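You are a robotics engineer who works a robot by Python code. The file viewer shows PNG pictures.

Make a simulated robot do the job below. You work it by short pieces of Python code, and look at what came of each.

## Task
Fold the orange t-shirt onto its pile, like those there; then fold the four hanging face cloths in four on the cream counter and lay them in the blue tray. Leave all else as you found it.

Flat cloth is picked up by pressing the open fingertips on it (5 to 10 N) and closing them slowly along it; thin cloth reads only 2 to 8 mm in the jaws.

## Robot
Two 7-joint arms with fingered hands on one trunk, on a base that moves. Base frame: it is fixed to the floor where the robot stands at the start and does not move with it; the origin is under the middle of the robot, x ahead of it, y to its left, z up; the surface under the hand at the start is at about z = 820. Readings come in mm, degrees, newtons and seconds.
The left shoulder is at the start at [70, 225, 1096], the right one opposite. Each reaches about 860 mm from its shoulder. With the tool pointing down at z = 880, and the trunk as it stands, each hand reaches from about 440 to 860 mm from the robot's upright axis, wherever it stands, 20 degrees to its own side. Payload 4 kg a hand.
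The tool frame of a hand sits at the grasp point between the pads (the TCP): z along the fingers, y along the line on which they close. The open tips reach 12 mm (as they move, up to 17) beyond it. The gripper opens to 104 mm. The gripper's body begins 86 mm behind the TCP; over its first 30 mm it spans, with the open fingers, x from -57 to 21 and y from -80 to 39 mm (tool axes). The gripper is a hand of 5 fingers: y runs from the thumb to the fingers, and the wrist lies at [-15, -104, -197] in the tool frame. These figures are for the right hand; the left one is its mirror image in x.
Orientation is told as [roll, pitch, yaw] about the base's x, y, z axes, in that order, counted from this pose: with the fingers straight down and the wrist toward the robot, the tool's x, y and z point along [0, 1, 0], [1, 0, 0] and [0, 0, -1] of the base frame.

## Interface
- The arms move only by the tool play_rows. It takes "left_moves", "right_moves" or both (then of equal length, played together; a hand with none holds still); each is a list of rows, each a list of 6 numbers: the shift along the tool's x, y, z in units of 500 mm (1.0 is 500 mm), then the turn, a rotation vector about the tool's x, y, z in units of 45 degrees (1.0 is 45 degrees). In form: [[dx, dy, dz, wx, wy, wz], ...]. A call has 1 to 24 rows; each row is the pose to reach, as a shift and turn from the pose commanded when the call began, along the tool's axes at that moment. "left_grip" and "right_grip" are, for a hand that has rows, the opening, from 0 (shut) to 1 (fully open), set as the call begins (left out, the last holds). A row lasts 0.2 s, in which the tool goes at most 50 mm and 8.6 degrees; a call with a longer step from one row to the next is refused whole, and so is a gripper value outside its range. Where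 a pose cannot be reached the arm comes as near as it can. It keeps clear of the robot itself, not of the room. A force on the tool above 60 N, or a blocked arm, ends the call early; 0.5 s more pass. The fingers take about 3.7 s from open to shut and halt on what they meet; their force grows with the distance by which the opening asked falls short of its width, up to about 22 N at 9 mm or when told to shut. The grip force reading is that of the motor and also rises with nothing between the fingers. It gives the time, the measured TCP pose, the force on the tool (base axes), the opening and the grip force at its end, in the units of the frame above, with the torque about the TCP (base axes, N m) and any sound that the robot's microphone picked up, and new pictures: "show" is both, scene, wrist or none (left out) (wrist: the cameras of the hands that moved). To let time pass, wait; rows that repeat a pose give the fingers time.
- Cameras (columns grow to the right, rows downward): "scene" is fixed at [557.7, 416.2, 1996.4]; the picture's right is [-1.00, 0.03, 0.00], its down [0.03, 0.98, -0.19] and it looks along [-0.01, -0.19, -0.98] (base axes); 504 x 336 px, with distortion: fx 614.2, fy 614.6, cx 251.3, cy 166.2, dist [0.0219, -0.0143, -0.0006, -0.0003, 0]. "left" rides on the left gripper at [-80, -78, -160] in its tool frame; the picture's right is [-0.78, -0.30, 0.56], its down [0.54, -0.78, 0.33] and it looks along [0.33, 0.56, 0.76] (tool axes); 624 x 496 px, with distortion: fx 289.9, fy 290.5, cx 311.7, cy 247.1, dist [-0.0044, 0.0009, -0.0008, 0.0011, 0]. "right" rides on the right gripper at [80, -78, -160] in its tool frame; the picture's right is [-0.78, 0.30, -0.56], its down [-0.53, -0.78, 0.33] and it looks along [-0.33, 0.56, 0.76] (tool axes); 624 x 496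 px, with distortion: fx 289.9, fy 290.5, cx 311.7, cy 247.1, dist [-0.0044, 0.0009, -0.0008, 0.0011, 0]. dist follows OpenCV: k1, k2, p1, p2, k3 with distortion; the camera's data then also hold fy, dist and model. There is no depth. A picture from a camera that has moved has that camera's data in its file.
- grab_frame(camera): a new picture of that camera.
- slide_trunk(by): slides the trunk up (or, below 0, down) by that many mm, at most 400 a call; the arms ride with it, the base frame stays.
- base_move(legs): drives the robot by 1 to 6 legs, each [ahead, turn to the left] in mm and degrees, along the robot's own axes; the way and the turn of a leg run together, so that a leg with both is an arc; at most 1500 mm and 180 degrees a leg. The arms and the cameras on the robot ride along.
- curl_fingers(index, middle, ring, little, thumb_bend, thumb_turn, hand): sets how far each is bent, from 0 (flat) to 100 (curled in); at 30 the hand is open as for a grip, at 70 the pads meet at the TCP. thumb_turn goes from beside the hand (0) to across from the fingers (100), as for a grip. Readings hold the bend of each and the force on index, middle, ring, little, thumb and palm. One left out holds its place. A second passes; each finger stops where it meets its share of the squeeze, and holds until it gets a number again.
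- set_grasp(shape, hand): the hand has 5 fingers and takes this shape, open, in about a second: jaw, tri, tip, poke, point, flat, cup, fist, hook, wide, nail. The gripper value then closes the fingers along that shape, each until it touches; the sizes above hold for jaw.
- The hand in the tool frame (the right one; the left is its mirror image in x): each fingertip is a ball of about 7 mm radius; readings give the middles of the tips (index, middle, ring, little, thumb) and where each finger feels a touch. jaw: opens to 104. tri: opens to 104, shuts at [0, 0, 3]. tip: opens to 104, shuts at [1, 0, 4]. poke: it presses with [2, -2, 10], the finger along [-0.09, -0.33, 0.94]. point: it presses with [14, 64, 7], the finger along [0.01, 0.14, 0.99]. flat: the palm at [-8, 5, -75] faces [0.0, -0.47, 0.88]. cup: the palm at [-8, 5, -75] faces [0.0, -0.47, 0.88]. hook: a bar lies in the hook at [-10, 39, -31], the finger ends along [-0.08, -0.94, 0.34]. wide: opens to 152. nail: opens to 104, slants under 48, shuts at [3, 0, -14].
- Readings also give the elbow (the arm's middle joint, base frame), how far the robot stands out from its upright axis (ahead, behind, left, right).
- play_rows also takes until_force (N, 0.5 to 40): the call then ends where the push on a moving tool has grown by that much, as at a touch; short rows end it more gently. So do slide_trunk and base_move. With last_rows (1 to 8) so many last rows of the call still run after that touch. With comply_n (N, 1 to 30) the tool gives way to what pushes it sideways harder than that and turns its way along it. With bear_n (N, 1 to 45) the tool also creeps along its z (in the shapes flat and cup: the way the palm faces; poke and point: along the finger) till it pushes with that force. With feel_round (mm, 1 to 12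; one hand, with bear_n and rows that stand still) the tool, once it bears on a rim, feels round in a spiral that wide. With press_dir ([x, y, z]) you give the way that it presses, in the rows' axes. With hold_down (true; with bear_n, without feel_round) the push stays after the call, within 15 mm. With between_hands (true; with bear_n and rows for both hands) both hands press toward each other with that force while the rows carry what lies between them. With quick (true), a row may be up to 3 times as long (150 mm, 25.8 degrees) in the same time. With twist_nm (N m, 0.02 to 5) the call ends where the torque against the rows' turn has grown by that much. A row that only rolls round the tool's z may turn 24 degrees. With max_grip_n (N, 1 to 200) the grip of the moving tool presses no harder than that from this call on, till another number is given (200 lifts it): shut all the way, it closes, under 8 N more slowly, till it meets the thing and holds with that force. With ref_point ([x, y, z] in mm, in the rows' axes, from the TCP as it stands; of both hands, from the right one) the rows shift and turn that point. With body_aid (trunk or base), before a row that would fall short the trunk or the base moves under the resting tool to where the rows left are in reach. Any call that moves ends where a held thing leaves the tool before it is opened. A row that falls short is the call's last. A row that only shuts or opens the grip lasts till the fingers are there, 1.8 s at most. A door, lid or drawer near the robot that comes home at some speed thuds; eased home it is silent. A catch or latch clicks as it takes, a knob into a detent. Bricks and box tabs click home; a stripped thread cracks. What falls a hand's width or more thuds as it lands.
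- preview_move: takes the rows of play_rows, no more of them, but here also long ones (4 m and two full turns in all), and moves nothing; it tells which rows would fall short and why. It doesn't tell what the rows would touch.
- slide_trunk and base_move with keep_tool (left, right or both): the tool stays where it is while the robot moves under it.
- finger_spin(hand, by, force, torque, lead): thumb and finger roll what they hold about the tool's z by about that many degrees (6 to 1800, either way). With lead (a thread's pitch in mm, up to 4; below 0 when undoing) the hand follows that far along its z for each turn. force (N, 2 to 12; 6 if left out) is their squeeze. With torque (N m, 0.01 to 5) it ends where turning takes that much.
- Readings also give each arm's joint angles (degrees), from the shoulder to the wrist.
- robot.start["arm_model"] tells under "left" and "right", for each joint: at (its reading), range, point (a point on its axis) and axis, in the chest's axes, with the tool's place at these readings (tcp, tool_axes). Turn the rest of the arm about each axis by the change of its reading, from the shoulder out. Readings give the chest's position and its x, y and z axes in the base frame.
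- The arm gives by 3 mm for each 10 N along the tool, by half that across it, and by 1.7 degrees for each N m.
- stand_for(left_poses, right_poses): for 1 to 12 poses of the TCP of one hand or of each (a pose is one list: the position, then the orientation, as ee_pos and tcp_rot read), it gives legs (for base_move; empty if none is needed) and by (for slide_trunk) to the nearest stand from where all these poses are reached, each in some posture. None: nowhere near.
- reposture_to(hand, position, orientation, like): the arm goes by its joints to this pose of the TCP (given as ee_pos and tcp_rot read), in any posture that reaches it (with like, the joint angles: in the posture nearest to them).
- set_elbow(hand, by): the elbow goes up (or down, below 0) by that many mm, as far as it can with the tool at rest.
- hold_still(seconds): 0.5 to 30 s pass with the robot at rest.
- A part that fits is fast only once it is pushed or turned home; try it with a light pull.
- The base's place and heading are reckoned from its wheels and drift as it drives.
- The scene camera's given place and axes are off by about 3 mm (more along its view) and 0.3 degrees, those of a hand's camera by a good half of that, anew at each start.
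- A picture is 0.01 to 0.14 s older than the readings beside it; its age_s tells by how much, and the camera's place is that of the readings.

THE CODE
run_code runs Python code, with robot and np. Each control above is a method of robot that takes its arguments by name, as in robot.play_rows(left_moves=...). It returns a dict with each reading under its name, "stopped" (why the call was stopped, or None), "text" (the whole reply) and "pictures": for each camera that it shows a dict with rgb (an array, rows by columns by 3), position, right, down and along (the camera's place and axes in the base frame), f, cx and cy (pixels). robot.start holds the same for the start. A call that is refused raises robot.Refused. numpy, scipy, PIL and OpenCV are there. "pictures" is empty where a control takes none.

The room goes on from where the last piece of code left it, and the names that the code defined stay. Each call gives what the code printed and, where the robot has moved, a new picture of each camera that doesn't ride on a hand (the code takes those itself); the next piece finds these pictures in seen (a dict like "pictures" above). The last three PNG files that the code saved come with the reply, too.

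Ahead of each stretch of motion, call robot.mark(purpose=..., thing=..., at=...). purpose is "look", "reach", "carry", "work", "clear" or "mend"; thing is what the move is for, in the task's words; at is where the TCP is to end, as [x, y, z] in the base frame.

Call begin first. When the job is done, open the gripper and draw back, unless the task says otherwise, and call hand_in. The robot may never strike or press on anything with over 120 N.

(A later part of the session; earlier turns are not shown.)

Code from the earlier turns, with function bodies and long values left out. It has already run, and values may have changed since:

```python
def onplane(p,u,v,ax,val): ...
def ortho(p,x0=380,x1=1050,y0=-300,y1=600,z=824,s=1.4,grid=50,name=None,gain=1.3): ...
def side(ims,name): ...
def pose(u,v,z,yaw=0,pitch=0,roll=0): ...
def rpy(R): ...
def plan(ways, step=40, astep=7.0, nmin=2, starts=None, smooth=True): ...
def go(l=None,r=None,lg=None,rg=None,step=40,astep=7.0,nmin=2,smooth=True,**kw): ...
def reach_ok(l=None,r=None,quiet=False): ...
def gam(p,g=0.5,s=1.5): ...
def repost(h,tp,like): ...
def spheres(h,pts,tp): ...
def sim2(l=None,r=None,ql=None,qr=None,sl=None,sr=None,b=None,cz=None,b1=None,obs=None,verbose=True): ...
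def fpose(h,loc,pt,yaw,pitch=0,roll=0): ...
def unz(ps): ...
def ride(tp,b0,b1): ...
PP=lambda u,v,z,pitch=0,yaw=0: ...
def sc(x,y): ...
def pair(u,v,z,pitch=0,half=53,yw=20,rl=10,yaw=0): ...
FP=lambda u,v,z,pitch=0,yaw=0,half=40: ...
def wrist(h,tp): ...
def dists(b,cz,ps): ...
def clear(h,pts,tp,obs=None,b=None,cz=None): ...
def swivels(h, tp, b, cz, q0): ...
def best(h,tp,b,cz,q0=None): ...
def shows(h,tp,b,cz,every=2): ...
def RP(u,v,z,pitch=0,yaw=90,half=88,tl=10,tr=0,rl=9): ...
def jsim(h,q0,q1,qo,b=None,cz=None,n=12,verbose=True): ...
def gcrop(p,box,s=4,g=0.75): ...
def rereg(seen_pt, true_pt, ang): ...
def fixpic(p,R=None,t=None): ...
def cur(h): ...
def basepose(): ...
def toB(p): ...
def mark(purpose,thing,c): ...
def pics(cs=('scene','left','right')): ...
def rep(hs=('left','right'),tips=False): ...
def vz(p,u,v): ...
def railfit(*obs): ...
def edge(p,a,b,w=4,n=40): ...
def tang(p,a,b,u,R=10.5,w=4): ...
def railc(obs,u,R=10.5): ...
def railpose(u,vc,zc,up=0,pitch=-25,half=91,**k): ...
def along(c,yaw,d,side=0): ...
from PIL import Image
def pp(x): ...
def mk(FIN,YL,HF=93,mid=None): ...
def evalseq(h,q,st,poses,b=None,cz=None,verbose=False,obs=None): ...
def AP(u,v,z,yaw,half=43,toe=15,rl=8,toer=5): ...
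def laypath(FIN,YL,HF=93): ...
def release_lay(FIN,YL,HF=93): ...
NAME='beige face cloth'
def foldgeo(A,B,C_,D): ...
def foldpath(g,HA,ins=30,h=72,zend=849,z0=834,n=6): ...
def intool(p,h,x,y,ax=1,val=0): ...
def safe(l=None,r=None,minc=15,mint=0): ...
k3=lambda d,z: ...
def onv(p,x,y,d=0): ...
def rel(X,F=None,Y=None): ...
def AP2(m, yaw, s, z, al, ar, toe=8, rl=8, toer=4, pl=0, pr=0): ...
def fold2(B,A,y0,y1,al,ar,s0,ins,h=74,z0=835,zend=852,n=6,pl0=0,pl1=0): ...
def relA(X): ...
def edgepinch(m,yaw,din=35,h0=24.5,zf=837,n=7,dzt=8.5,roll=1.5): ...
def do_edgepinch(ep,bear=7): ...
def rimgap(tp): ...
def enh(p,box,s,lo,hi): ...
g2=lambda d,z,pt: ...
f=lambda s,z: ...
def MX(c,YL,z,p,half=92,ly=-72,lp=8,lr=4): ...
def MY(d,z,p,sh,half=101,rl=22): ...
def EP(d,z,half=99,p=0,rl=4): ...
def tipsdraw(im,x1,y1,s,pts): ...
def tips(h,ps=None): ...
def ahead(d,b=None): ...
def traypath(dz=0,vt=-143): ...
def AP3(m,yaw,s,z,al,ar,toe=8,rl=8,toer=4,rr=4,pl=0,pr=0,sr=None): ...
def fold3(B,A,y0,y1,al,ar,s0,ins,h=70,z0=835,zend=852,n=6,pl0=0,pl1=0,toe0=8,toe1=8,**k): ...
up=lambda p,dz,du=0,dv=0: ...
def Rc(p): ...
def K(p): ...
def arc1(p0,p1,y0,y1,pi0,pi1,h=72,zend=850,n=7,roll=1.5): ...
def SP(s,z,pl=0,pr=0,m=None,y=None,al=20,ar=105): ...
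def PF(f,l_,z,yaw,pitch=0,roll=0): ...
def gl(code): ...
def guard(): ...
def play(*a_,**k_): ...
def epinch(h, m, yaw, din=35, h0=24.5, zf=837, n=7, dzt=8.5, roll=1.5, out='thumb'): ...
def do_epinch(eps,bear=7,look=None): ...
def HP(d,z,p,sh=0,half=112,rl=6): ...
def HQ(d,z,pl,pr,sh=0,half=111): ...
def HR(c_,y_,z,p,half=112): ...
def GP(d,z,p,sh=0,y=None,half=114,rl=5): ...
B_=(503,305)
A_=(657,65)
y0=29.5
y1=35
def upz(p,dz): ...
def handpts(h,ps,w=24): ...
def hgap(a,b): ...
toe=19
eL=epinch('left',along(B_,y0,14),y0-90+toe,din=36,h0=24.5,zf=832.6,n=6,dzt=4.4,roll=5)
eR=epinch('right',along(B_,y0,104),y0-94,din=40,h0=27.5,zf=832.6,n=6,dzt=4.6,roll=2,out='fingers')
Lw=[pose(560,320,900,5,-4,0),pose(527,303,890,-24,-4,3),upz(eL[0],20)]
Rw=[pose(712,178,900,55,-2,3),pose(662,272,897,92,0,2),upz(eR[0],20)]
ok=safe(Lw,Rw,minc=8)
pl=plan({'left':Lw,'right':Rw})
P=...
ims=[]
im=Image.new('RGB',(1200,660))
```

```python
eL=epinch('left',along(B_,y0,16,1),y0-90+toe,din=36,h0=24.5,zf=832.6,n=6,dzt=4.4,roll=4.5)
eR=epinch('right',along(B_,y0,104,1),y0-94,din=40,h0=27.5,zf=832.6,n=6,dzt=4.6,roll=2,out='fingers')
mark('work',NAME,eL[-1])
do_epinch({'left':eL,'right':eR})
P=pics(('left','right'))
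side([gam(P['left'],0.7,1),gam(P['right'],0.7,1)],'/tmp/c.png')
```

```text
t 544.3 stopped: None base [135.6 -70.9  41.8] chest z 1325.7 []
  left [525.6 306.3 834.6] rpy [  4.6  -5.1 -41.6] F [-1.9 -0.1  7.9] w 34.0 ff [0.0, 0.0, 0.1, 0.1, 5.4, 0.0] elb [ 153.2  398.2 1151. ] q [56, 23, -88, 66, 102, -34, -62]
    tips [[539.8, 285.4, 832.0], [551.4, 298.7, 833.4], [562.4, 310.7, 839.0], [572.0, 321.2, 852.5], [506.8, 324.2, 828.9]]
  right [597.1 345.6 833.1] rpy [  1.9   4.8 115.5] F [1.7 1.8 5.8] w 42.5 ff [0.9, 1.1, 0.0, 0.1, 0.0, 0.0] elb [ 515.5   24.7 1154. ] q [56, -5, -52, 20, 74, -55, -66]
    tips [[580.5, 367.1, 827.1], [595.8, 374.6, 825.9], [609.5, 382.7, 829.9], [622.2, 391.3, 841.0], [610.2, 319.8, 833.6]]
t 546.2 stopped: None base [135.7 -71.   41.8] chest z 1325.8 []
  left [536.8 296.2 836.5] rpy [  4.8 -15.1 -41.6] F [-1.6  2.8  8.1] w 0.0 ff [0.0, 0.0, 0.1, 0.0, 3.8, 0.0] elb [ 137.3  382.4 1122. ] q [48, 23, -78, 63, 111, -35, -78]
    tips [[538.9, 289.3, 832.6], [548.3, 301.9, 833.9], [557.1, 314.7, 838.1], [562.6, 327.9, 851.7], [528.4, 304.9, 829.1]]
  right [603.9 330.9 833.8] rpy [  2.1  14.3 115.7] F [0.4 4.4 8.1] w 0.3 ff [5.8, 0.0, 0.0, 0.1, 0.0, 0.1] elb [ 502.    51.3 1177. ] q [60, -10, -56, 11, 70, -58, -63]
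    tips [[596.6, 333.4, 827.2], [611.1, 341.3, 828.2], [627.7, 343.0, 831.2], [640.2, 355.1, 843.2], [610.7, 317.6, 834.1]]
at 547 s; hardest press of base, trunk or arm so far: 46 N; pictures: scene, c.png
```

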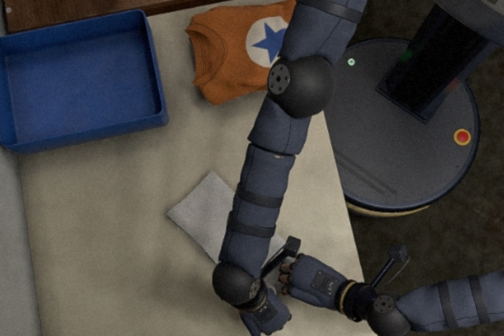

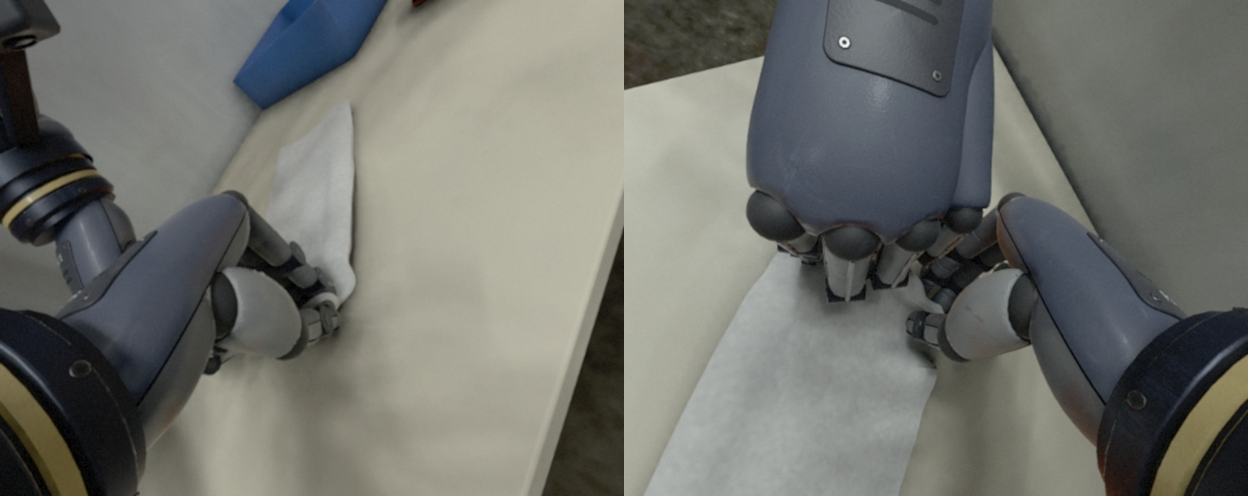

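```python
pL=cur('left')[0];pR=cur('right')[0]
endL=along(A_,y1,18,31);endR=along(A_,y1,104,33)
aL=arc1(pL,endL,y0-90+toe,y1-90+toe,-15,0,h=76,zend=850,n=7,roll=4.5)
aR=arc1(pR,endR,y0+86,y1+84,14.3,-8,h=76,zend=850,n=7,roll=2)
for a,b in zip(aL,aR): print(np.round(a[0]),np.round(b[0]),round(np.linalg.norm(a[0]-b[0])),round(hgap(a,b)))
print(np.linalg.norm(pL-pR))
ok=safe(aL,aR,minc=5)
if ok:
    mark('work',NAME,aL[-1])
    go(aL[:1],aR[:1],step=18)
    rep(tips=True)
    P=pics()
    side([gam(P['left'],0.7,1),gam(P['right'],0.7,1)],'/tmp/c.png')
    side([gcrop(P['left'],(200,200,420,420),3,0.7),gcrop(P['right'],(180,200,400,420),3,0.7)],'/tmp/a.png')
```

```text
[543. 287. 870.] [610. 322. 868.] 76 -4
[559. 259. 898.] [626. 297. 896.] 77 -3
[582. 220. 916.] [650. 261. 914.] 79 -2
[608. 177. 919.] [677. 221. 918.] 82 -2
[632. 138. 907.] [701. 185. 906.] 84 -1
[648. 110. 882.] [717. 161. 882.] 85 0
[654. 101. 850.] [723. 152. 850.] 86 0
75.62949160215221
left end q [62, -12, -102, 49, 78, -31, -17] elb [ 303.  265. 1170.] err 0 {'lowc': 9, 'torso': 5}
right end q [42, 28, -40, 47, 93, -69, -86] elb [ 592. -160. 1117.] err 0 {'torso': 22}
t 548.1 stopped: None base [135.6 -70.9  41.8] chest z 1326.0 []
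  left [543.  286.  865.6] rpy [  4.2 -14.  -41.2] F [ 2.5  1.3 -0.8] w 0.0 ff [0.1, 0.0, 0.0, 0.0, 0.1, 0.1] elb [ 139.4  396.2 1140. ] q [52, 25, -81, 70, 107, -34, -67]
    tips [[544.0, 279.2, 861.7], [554.5, 291.8, 862.7], [560.7, 306.3, 867.8], [568.1, 319.3, 880.2], [534.5, 294.6, 858.4]]
  right [612.3 320.6 862.6] rpy [  2.1  13.5 115.3] F [-2.   2.5 -0.8] w 0.0 ff [0.1, 0.0, 0.0, 0.0, 0.1, 0.1] elb [ 544.9    0.6 1158. ] q [58, 2, -62, 35, 70, -63, -50]
    tips [[602.1, 321.5, 856.1], [620.4, 328.0, 857.1], [636.7, 332.0, 860.6], [649.8, 343.4, 872.6], [615.8, 310.6, 861.7]]
at 548 s; hardest press of base, trunk or arm so far: 46 N; pictures: scene, c.png, a.png
```

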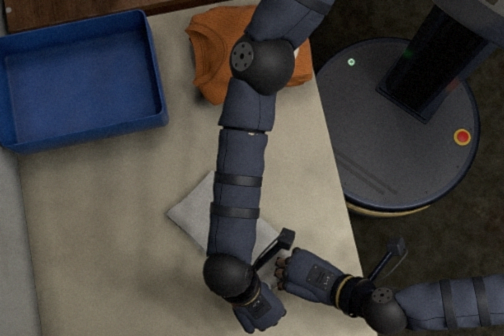

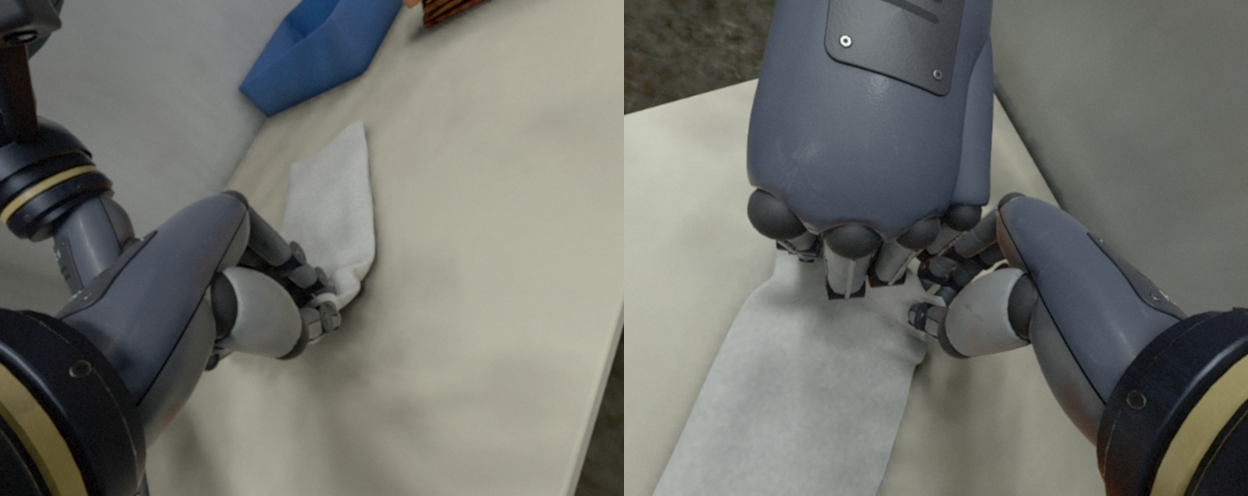

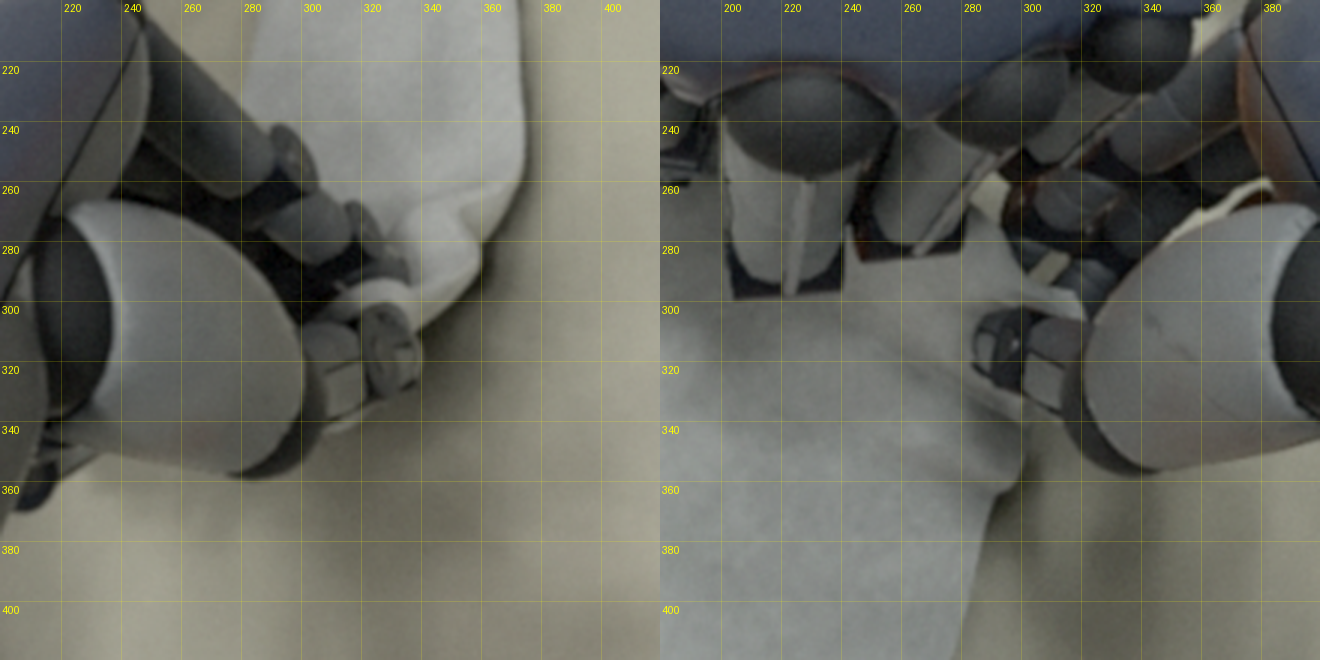

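```python
endL=along(A_,y1,23,29);endR=along(A_,y1,101,31)
aL=arc1(pL,endL,y0-90+toe,y1-90+toe,-15,0,h=76,zend=850,n=7,roll=4.5)
aR=arc1(pR,endR,y0+86,y1+84,14.3,-8,h=76,zend=850,n=7,roll=2)
print([round(hgap(a,b)) for a,b in zip(aL,aR)])
ok=safe(aL[1:],aR[1:],minc=5)
if ok:
    go(aL[1:6],aR[1:6],step=26)
    rep(tips=True)
    P=pics()
    side([gam(P['left'],0.7,1),gam(P['right'],0.7,1)],'/tmp/c.png')
    ortho(P['scene'],450,850,0,450,z=825,s=2.2,name='/tmp/a.png',gain=1.3)
```

```text
[-4, -4, -5, -6, -7, -7, -8]
left end q [61, -13, -100, 46, 79, -32, -20] elb [ 304.  258. 1168.] err 0 {'lowc': 24, 'torso': 3}
right end q [43, 30, -44, 48, 97, -68, -86] elb [ 596. -167. 1121.] err 0 {}
t 550.9 stopped: None base [135.6 -70.9  41.8] chest z 1325.5 []
  left [652.9 111.8 883.1] rpy [  4.3  -0.8 -36.2] F [ 2.7  1.3 -1.1] w 0.0 ff [0.1, 0.1, 0.0, 0.0, 0.0, 0.0] elb [ 289.6  285.2 1169. ] q [61, -7, -94, 56, 71, -37, -16]
    tips [[653.6, 105.8, 878.1], [663.2, 119.0, 879.2], [669.1, 134.0, 885.2], [677.7, 145.2, 898.1], [642.6, 120.5, 878.9]]
  right [716.9 157.3 882.9] rpy [  2.   -7.  118.9] F [-2.3  0.8  0.4] w 0.0 ff [0.1, 0.0, 0.0, 0.0, 0.0, 0.0] elb [ 602.  -176.5 1130. ] q [44, 32, -45, 55, 95, -68, -78]
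    tips [[703.7, 161.4, 878.3], [726.2, 166.4, 878.5], [740.2, 170.8, 881.0], [754.7, 179.1, 894.0], [717.5, 148.6, 879.5]]
at 551 s; hardest press of base, trunk or arm so far: 46 N; pictures: scene, c.png, a.png
```

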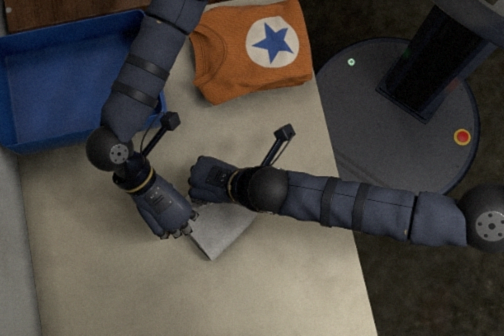

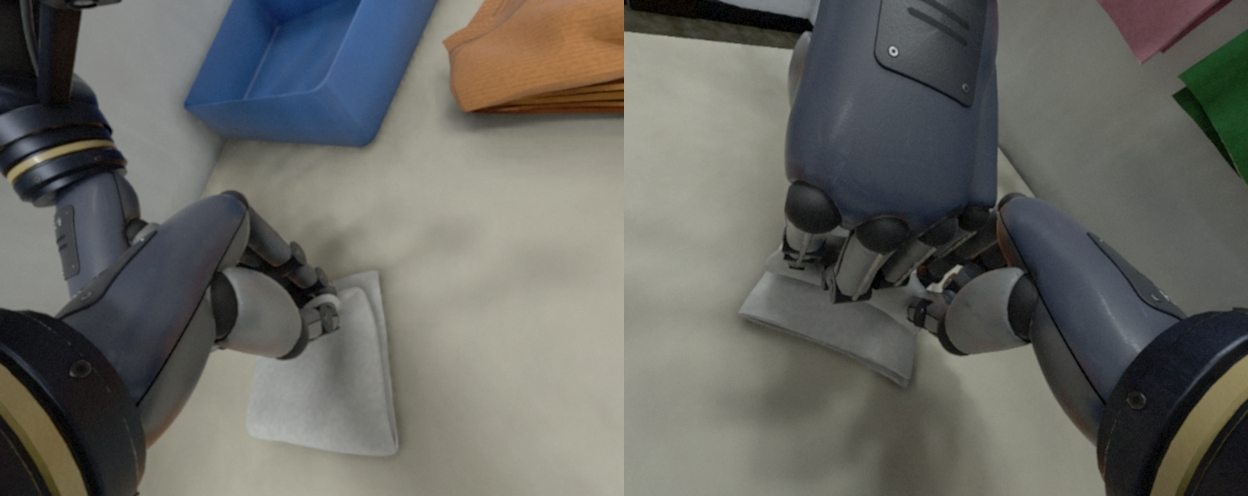

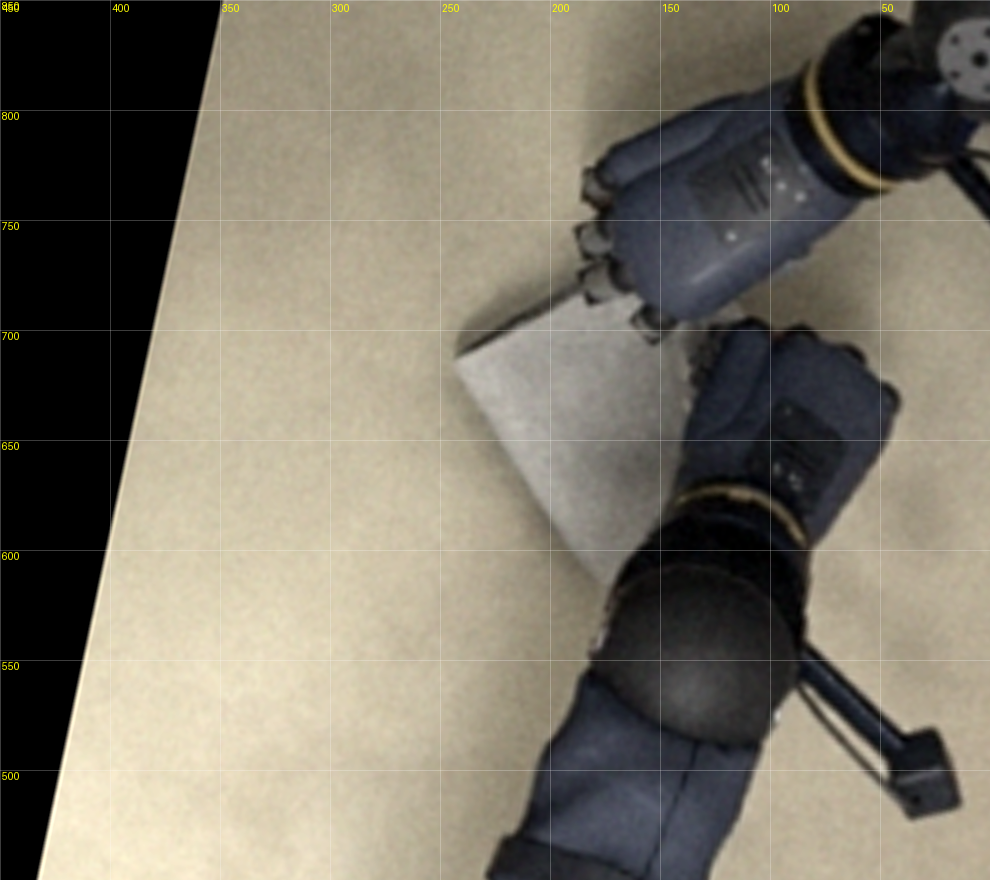

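```python
ims=[]
for c in ('left','right'):
    im=ortho(P[c],540,800,30,280,z=826,s=2.6,grid=20,gain=1.9)
    ims.append(im)
side(ims,'/tmp/a.png')
side([gcrop(P['left'],(230,230,430,470),3,0.7),gcrop(P['right'],(100,200,340,420),3,0.7)],'/tmp/b.png')
```

```text
at 551 s; hardest press of base, trunk or arm so far: 46 N; pictures: a.png, b.png
```

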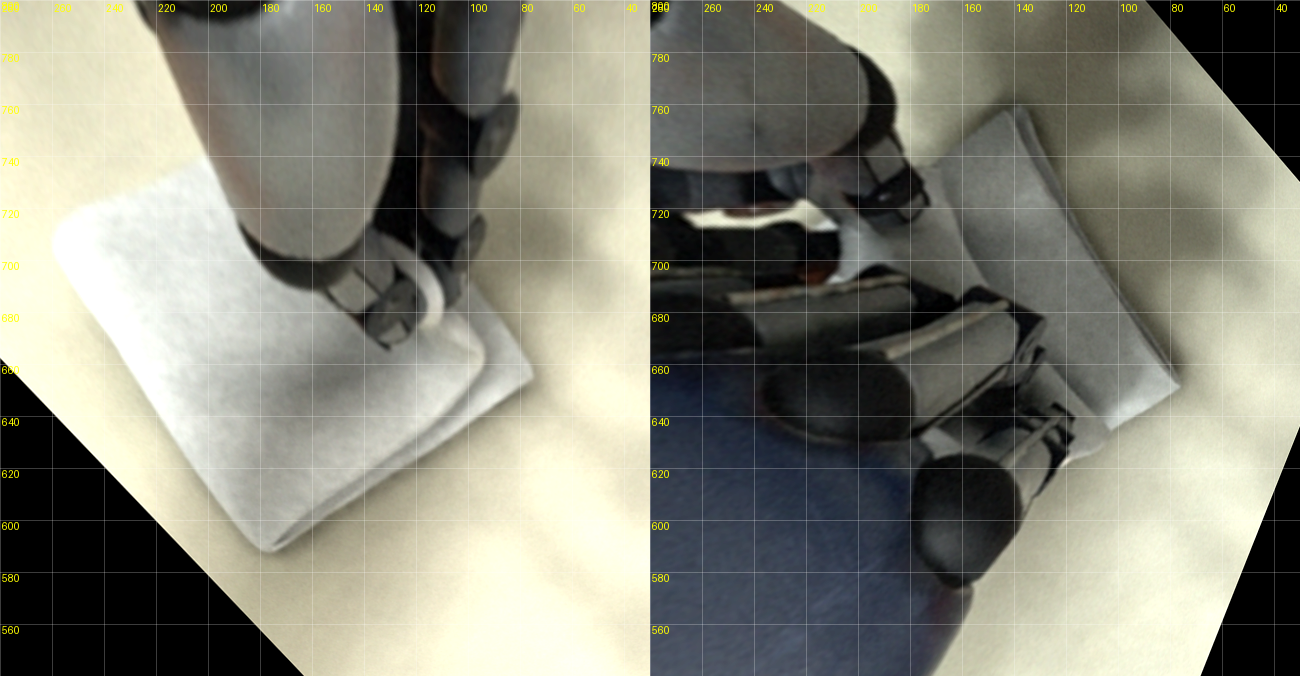

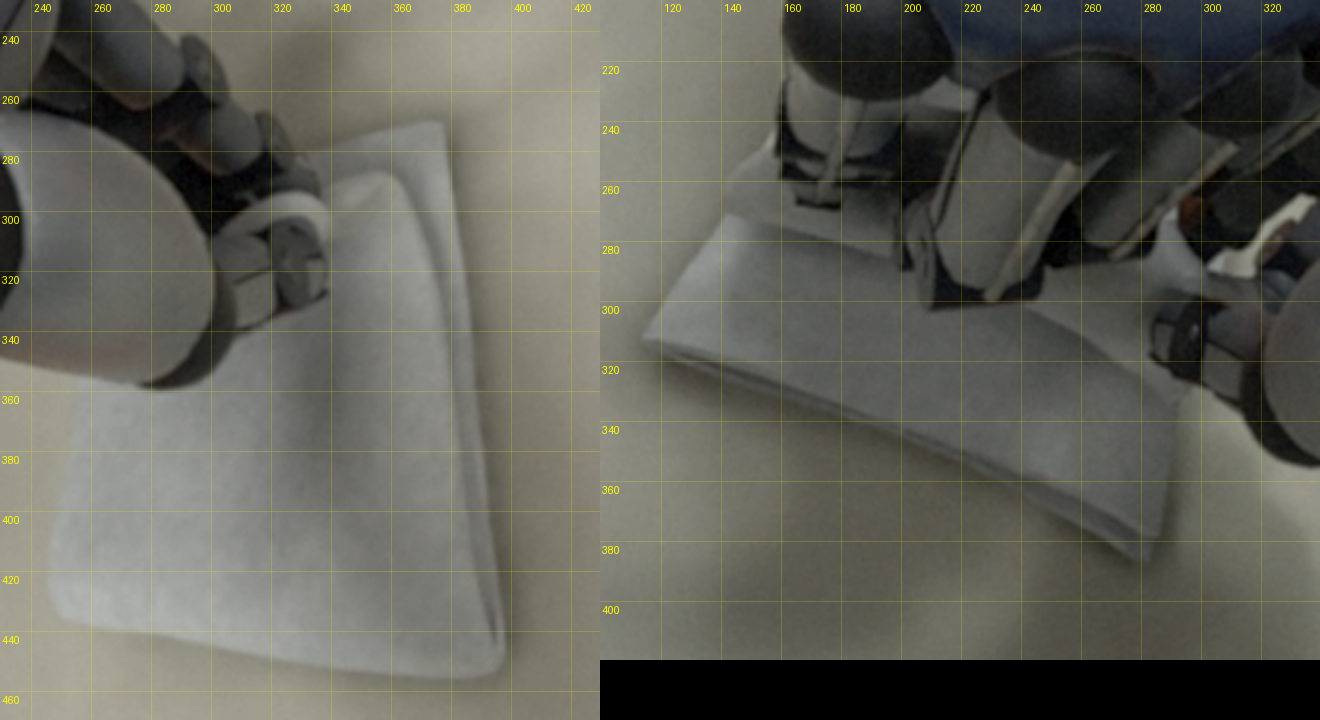

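```python
A_=(654,75);y1=30.5
def endp(a,z,pl=2,pr=-9): return pose(*along(A_,y1,19,a),z,y1-90+toe+2,pl,4.5),pose(*along(A_,y1,99,a+1),z,y1+86,pr,2)
e0=endp(27,850);e1=endp(18,850);e2=endp(12,858);e3=endp(10,892)
print(safe([e0[0],e1[0],e2[0],e3[0]],[e0[1],e1[1],e2[1],e3[1]],minc=5))
go(e0[0],e0[1],step=18)
rep()
P=pics(('left','right'))
side([gcrop(P['left'],(230,200,460,470),2.6,0.7),gcrop(P['right'],(100,200,360,440),2.6,0.7)],'/tmp/b.png')
```

```text
left end q [63, -13, -94, 50, 74, -40, -19] elb [ 310.  261. 1180.] err 0 {'torso': -2}
right end q [42, 36, -43, 57, 98, -68, -79] elb [ 606. -198. 1132.] err 0 {}
False
t 552.0 stopped: None base [135.6 -70.9  41.8] chest z 1325.7 []
  left [657.1 108.4 852.5] rpy [  4.9   1.8 -38.5] F [1.7 2.8 3.8] w 0.0 ff [0.1, 0.0, 0.0, 0.1, 0.0, 0.1] elb [ 300.3  251.  1159. ] q [58, -13, -93, 44, 76, -37, -27]
  right [724.1 149.2 852.3] rpy [  1.9  -8.8 116.8] F [-3.8  1.   3. ] w 0.0 ff [0.0, 0.0, 0.0, 0.1, 0.0, 0.0] elb [ 594.4 -169.6 1120. ] q [42, 30, -43, 48, 97, -66, -85]
at 552 s; hardest press of base, trunk or arm so far: 46 N; pictures: scene, b.png
```

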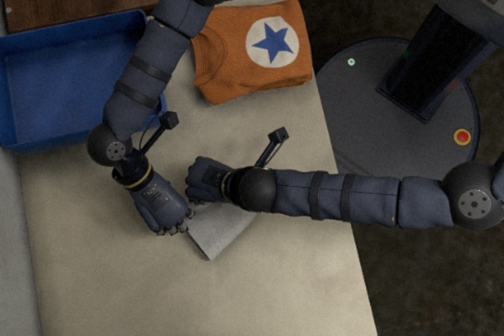

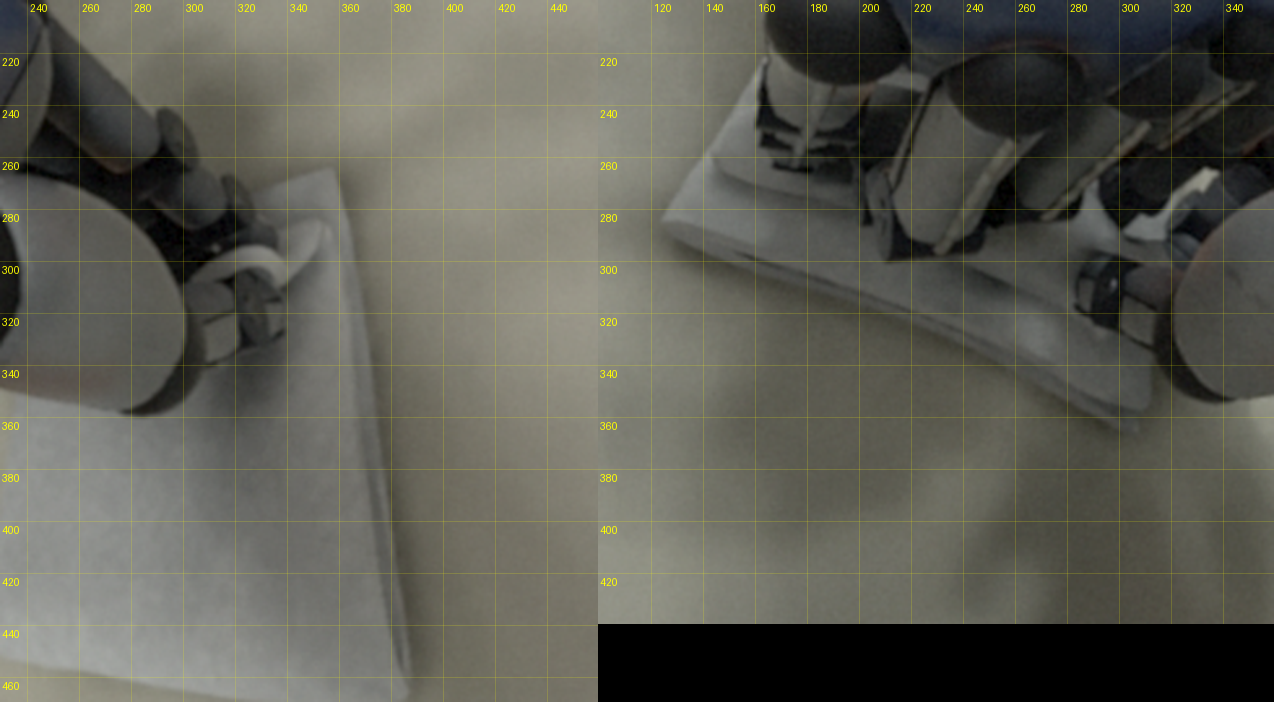

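```python
e1=endp(23,852)
print(reach_ok([e1[0],e2[0],e3[0]],[e1[1],e2[1],e3[1]]))
mark('clear',NAME,e3[1])
go(e1[0],e1[1],lg=0.27,rg=0.27,nmin=5)
rep(tips=True)
P=pics(('left','right'))
side([gcrop(P['left'],(230,200,460,470),2.6,0.7),gcrop(P['right'],(100,200,360,440),2.6,0.7)],'/tmp/b.png')
```

```text
True
t 558.2 stopped: None base [135.7 -71.   41.8] chest z 1325.5 []
  left [658.5 105.2 848.2] rpy [  4.5   2.  -38.3] F [ 0.5  0.2 -1.6] w 25.8 ff [0.0, 0.0, 0.0, 0.1, 0.0, 0.0] elb [ 301.3  246.7 1157. ] q [58, -14, -92, 42, 76, -37, -27]
    tips [[670.8, 89.0, 842.5], [682.1, 101.6, 844.9], [689.1, 115.6, 848.9], [699.5, 126.1, 863.0], [645.8, 113.8, 846.9]]
  right [728.8 146.6 850.6] rpy [  2.3  -9.  116.3] F [ 0.6  1.7 -0.6] w 29.6 ff [0.0, 0.0, 0.0, 0.0, 0.0, 0.0] elb [ 594.6 -168.6 1121. ] q [43, 30, -43, 47, 97, -67, -85]
    tips [[713.7, 162.8, 850.0], [728.5, 171.7, 849.2], [744.5, 178.9, 852.9], [756.8, 185.6, 863.3], [738.1, 126.7, 844.1]]
at 558 s; hardest press of base, trunk or arm so far: 46 N; pictures: scene, b.png
```

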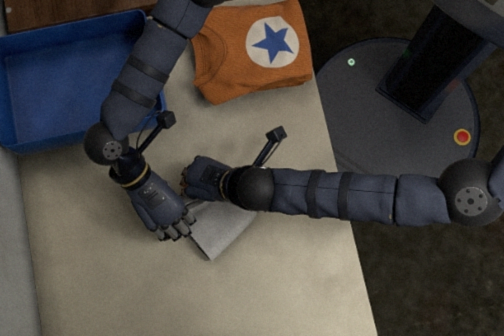

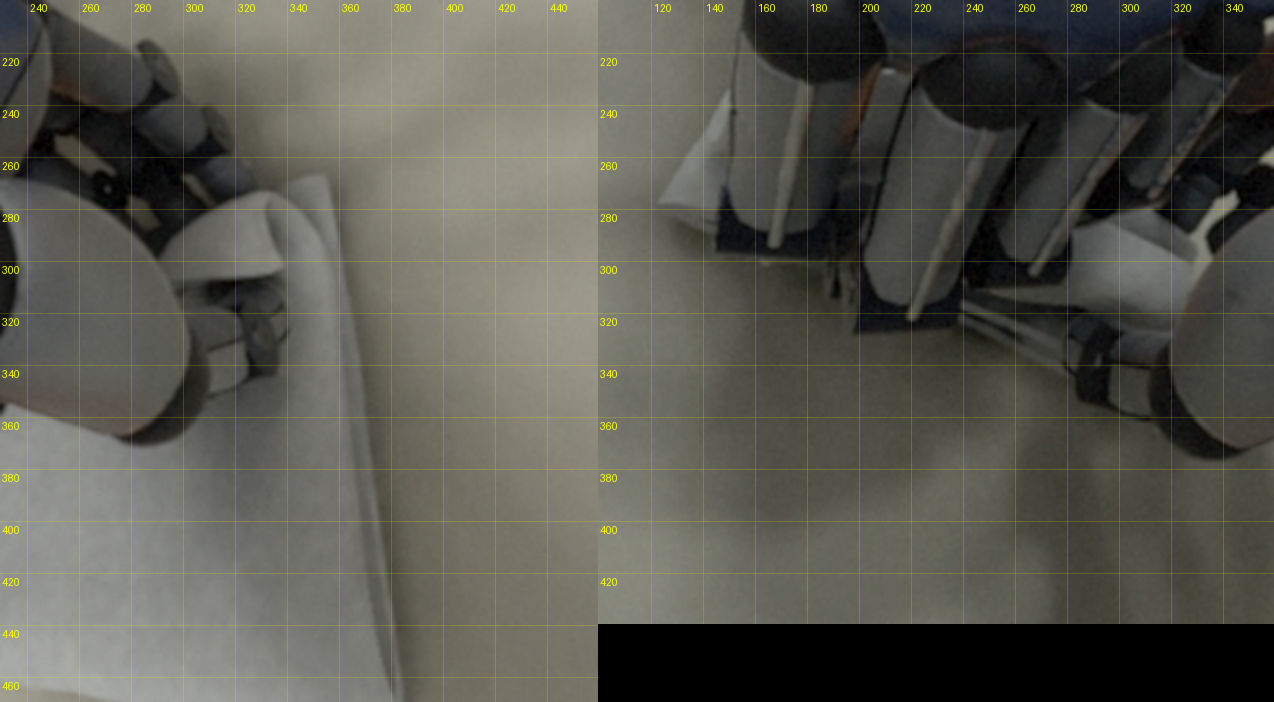

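```python
P=pics()
ims=[ortho(P['left'],540,800,30,280,z=828,s=2.6,grid=20,gain=1.9),ortho(P['scene'],540,800,30,280,z=830,s=2.6,grid=20,gain=1.4)]
side(ims,'/tmp/a.png')
side([gcrop(P['left'],(230,200,460,496),2.6,0.7),gcrop(P['right'],(220,240,360,380),5,0.6)],'/tmp/b.png')
def AF(p,A=None,y=None):
    A=A or A_;y=np.radians(y1 if y is None else y);d=np.array(p[:2])-np.array(A)
    return round(d[0]*np.cos(y)+d[1]*np.sin(y),1),round(-d[0]*np.sin(y)+d[1]*np.cos(y),1)
for nm,px,z in (('lowcorner',(355,267),825),('bulge',(333,274),845),('corner',(338,303),858),('spine',(385,470),828)):
    p=onplane(P['left'],*px,2,z);print(nm,np.round(p),AF(p))
print([AF(t) for t in tips('left')],[AF(t) for t in tips('right')])
```

```text
lowcorner [656.  74. 825.] (np.float64(1.2), np.float64(-1.4))
bulge [657.  84. 845.] (np.float64(7.5), np.float64(6.5))
corner [637.  98. 858.] (np.float64(-3.0), np.float64(28.6))
spine [588. 172. 828.] (np.float64(-7.4), np.float64(117.4))
[(np.float64(21.5), np.float64(3.5)), (np.float64(37.7), np.float64(8.7)), (np.float64(50.9), np.float64(17.2)), (np.float64(65.2), np.float64(20.9)), (np.float64(12.6), np.float64(37.6))] [(np.float64(96.1), np.float64(45.4)), (np.float64(113.3), np.float64(45.6)), (np.float64(130.7), np.float64(43.6)), (np.float64(144.7), np.float64(43.1)), (np.float64(98.7), np.float64(1.9))]
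at 558 s; hardest press of base, trunk or arm so far: 46 N; pictures: a.png, b.png
```

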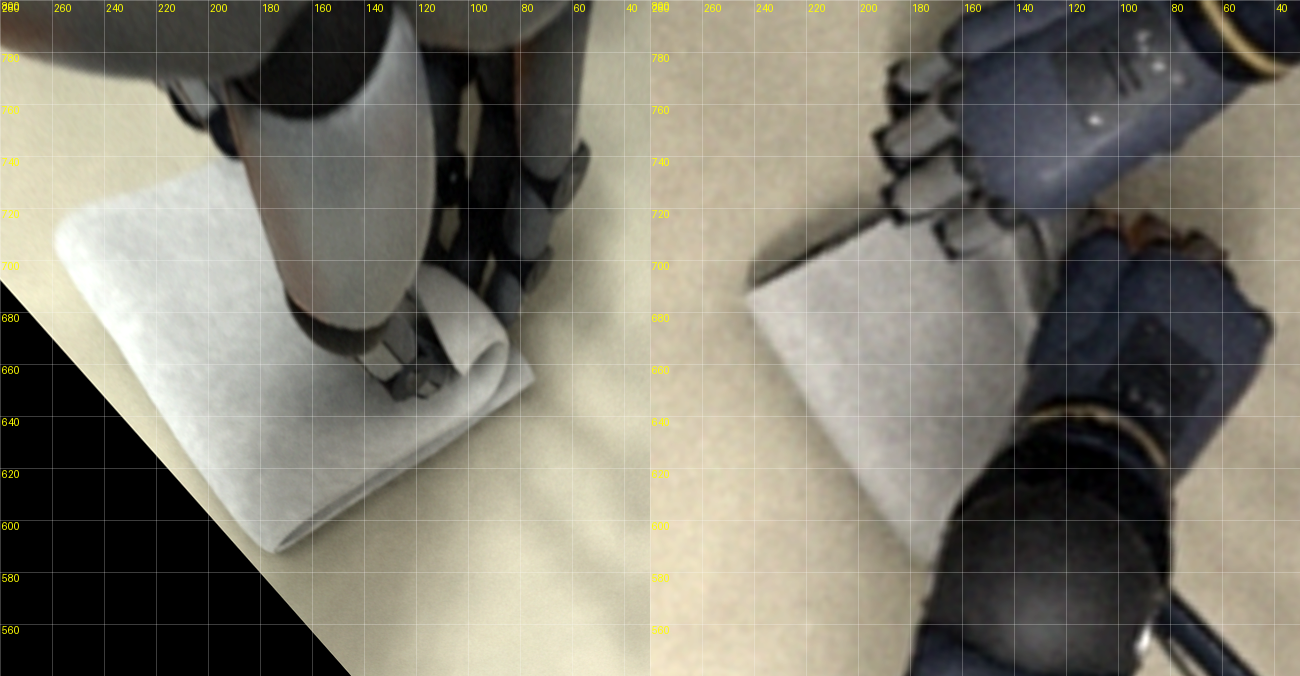

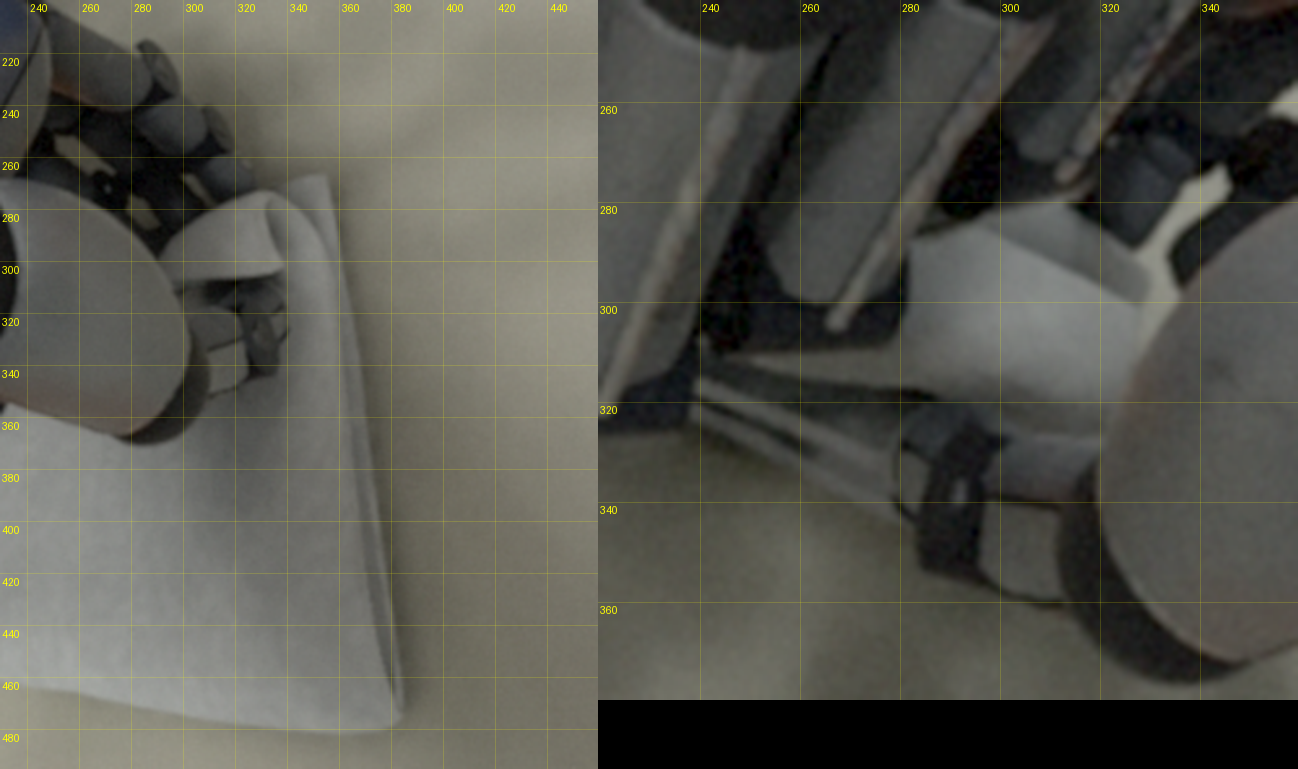

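```python
def endp2(aL_,aR_,z,pl=2,pr=-9,dl=19,dr=99): return pose(*along(A_,y1,dl,aL_),z,y1-90+toe+2,pl,4.5),pose(*along(A_,y1,dr,aR_),z,y1+86,pr,2)
mark('mend',NAME,endp2(44,38,850)[1])
g=endp2(22,24,847)
go(g[0],g[1],lg=0.0,rg=0.0,nmin=7)
rep(tips=True)
w=[endp2(34,34,872),endp2(52,46,872),endp2(50,44,858)]
go(*unz(w),step=16)
rep()
P=pics()
ims=[ortho(P['left'],540,800,30,280,z=828,s=2.6,grid=20,gain=1.9),ortho(P['scene'],540,800,30,280,z=830,s=2.6,grid=20,gain=1.4)]
side(ims,'/tmp/a.png')
side([gcrop(P['left'],(230,200,460,496),2.6,0.7),gcrop(P['right'],(100,200,360,440),2.6,0.7)],'/tmp/b.png')
```

```text
t 561.7 stopped: None base [135.6 -70.9  41.8] chest z 1325.6 []
  left [658.4 102.8 847.4] rpy [  4.1   2.1 -38.8] F [ 3.   0.3 -0.2] w 10.2 ff [0.1, 0.0, 0.0, 0.1, 0.0, 0.0] elb [ 302.4  242.3 1157. ] q [58, -15, -92, 41, 77, -38, -29]
    tips [[666.8, 89.4, 842.9], [675.4, 104.2, 843.4], [684.6, 118.1, 847.3], [693.7, 128.5, 861.9], [654.6, 105.6, 847.3]]
  right [727.1 145.9 847.7] rpy [  2.   -8.8 116.3] F [-1.3  1.1  2.8] w 0.0 ff [0.0, 0.0, 0.0, 0.0, 0.0, 0.0] elb [ 593.2 -170.4 1119. ] q [42, 30, -43, 47, 97, -66, -85]
    tips [[719.1, 150.9, 843.9], [736.0, 155.3, 843.6], [752.1, 158.6, 846.4], [766.1, 165.4, 858.7], [731.5, 136.6, 841.7]]
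t 563.1 stopped: None base [135.6 -70.9  41.8] chest z 1325.6 []
  left [645.1 126.8 858.7] rpy [  4.6   1.8 -38.6] F [ 2.7  1.  -1.2] w 9.9 ff [0.0, 0.0, 0.0, 0.0, 0.0, 0.0] elb [ 287.   278.6 1158. ] q [59, -8, -92, 51, 74, -39, -25]
  right [716.5 162.9 857.6] rpy [  1.8  -9.3 116.8] F [-0.6  2.8  2.2] w 0.0 ff [0.1, 0.1, 0.0, 0.0, 0.0, 0.1] elb [ 591.9 -167.  1118. ] q [42, 30, -43, 50, 96, -66, -82]
at 563 s; hardest press of base, trunk or arm so far: 46 N; pictures: scene, a.png, b.png
```

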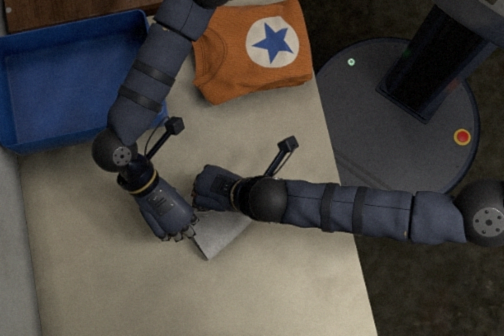

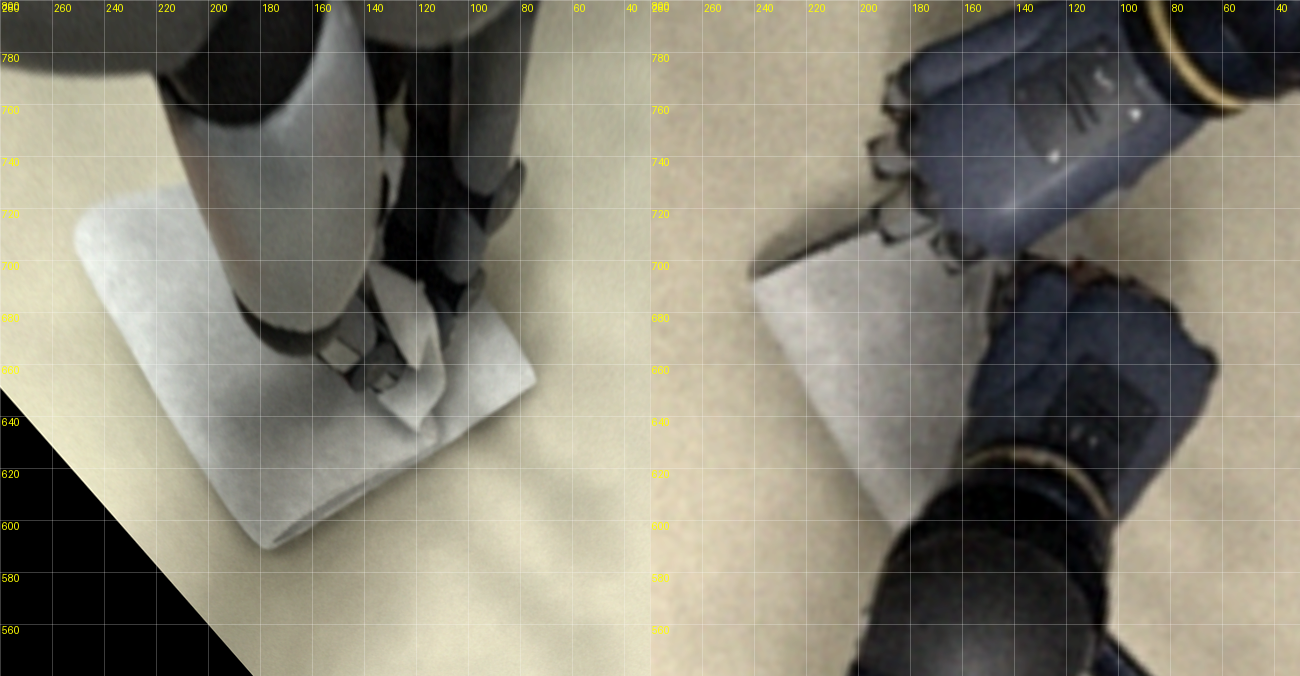

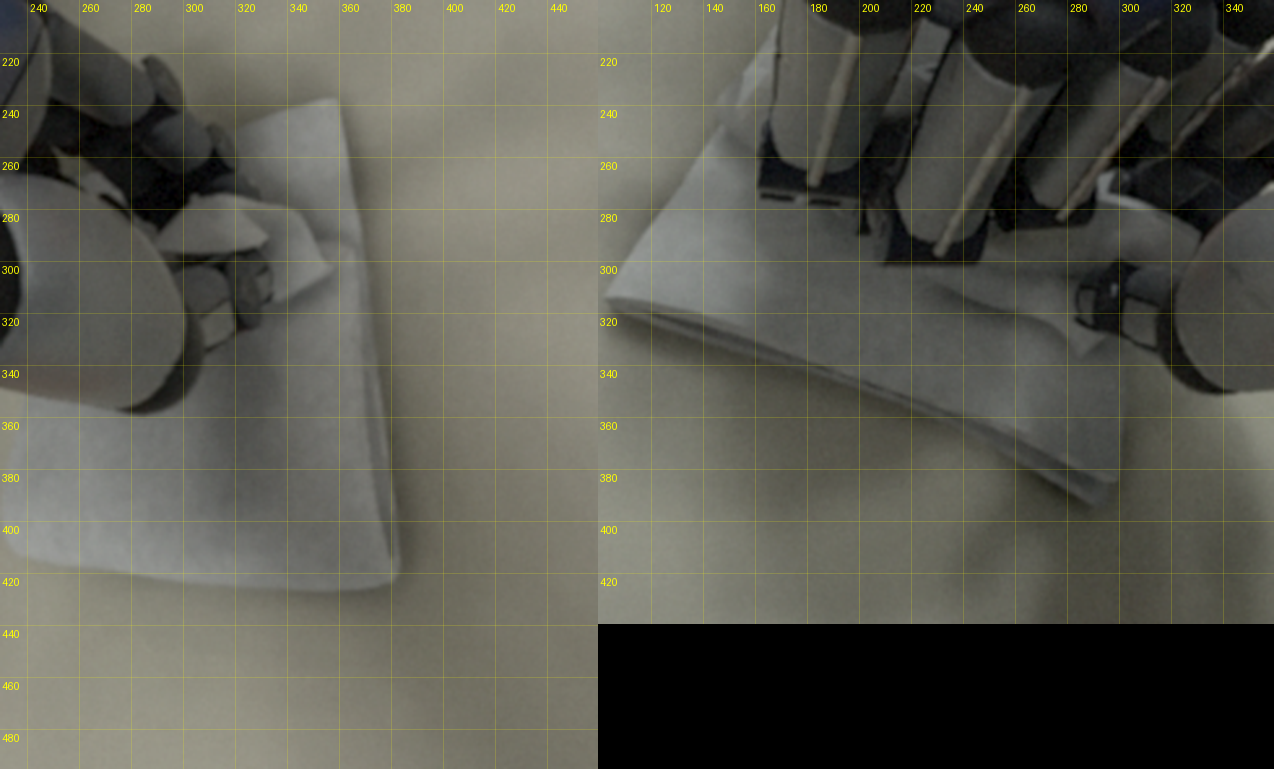

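```python
w=[endp2(70,66,890,0,-5),endp2(110,108,908,-4,0),endp2(150,148,905,-8,5),endp2(160,158,897,-8,5)]
print(safe(*unz(w),minc=5,mint=-5))
go(*unz(w),step=24)
w=[endp2(125,123,905,-6,2),endp2(90,88,895,-2,-4),endp2(64,60,872,1,-8)]
go(*unz(w),step=22)
rep()
P=pics()
ims=[ortho(P['left'],540,800,30,280,z=828,s=2.6,grid=20,gain=1.9),ortho(P['scene'],540,800,30,280,z=830,s=2.6,grid=20,gain=1.4)]
side(ims,'/tmp/a.png')
side([gcrop(P['left'],(230,200,460,496),2.6,0.7),gcrop(P['right'],(100,200,360,440),2.6,0.7)],'/tmp/b.png')
```

```text
left end q [59, 16, -87, 74, 82, -34, -33] elb [ 196.  381. 1159.] err 0 {'torso': 16}
right end q [53, 19, -56, 55, 78, -65, -54] elb [ 594.  -89. 1143.] err 0 {}
True
t 566.8 stopped: None base [135.7 -71.   41.8] chest z 1325.2 []
  left [637.7 140.1 872.2] rpy [  4.5   0.7 -38.5] F [ 1.6 -0.2  0.4] w 8.8 ff [0.1, 0.1, 0.0, 0.0, 0.1, 0.0] elb [ 276.6  300.6 1162. ] q [60, -4, -92, 56, 74, -39, -23]
  right [709.4 177.2 872.3] rpy [  1.8  -8.1 116.6] F [-1.8  1.5  0.7] w 0.0 ff [0.1, 0.1, 0.0, 0.0, 0.0, 0.1] elb [ 594.5 -164.5 1121. ] q [43, 30, -44, 54, 93, -65, -77]
at 567 s; hardest press of base, trunk or arm so far: 46 N; pictures: scene, a.png, b.png
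```

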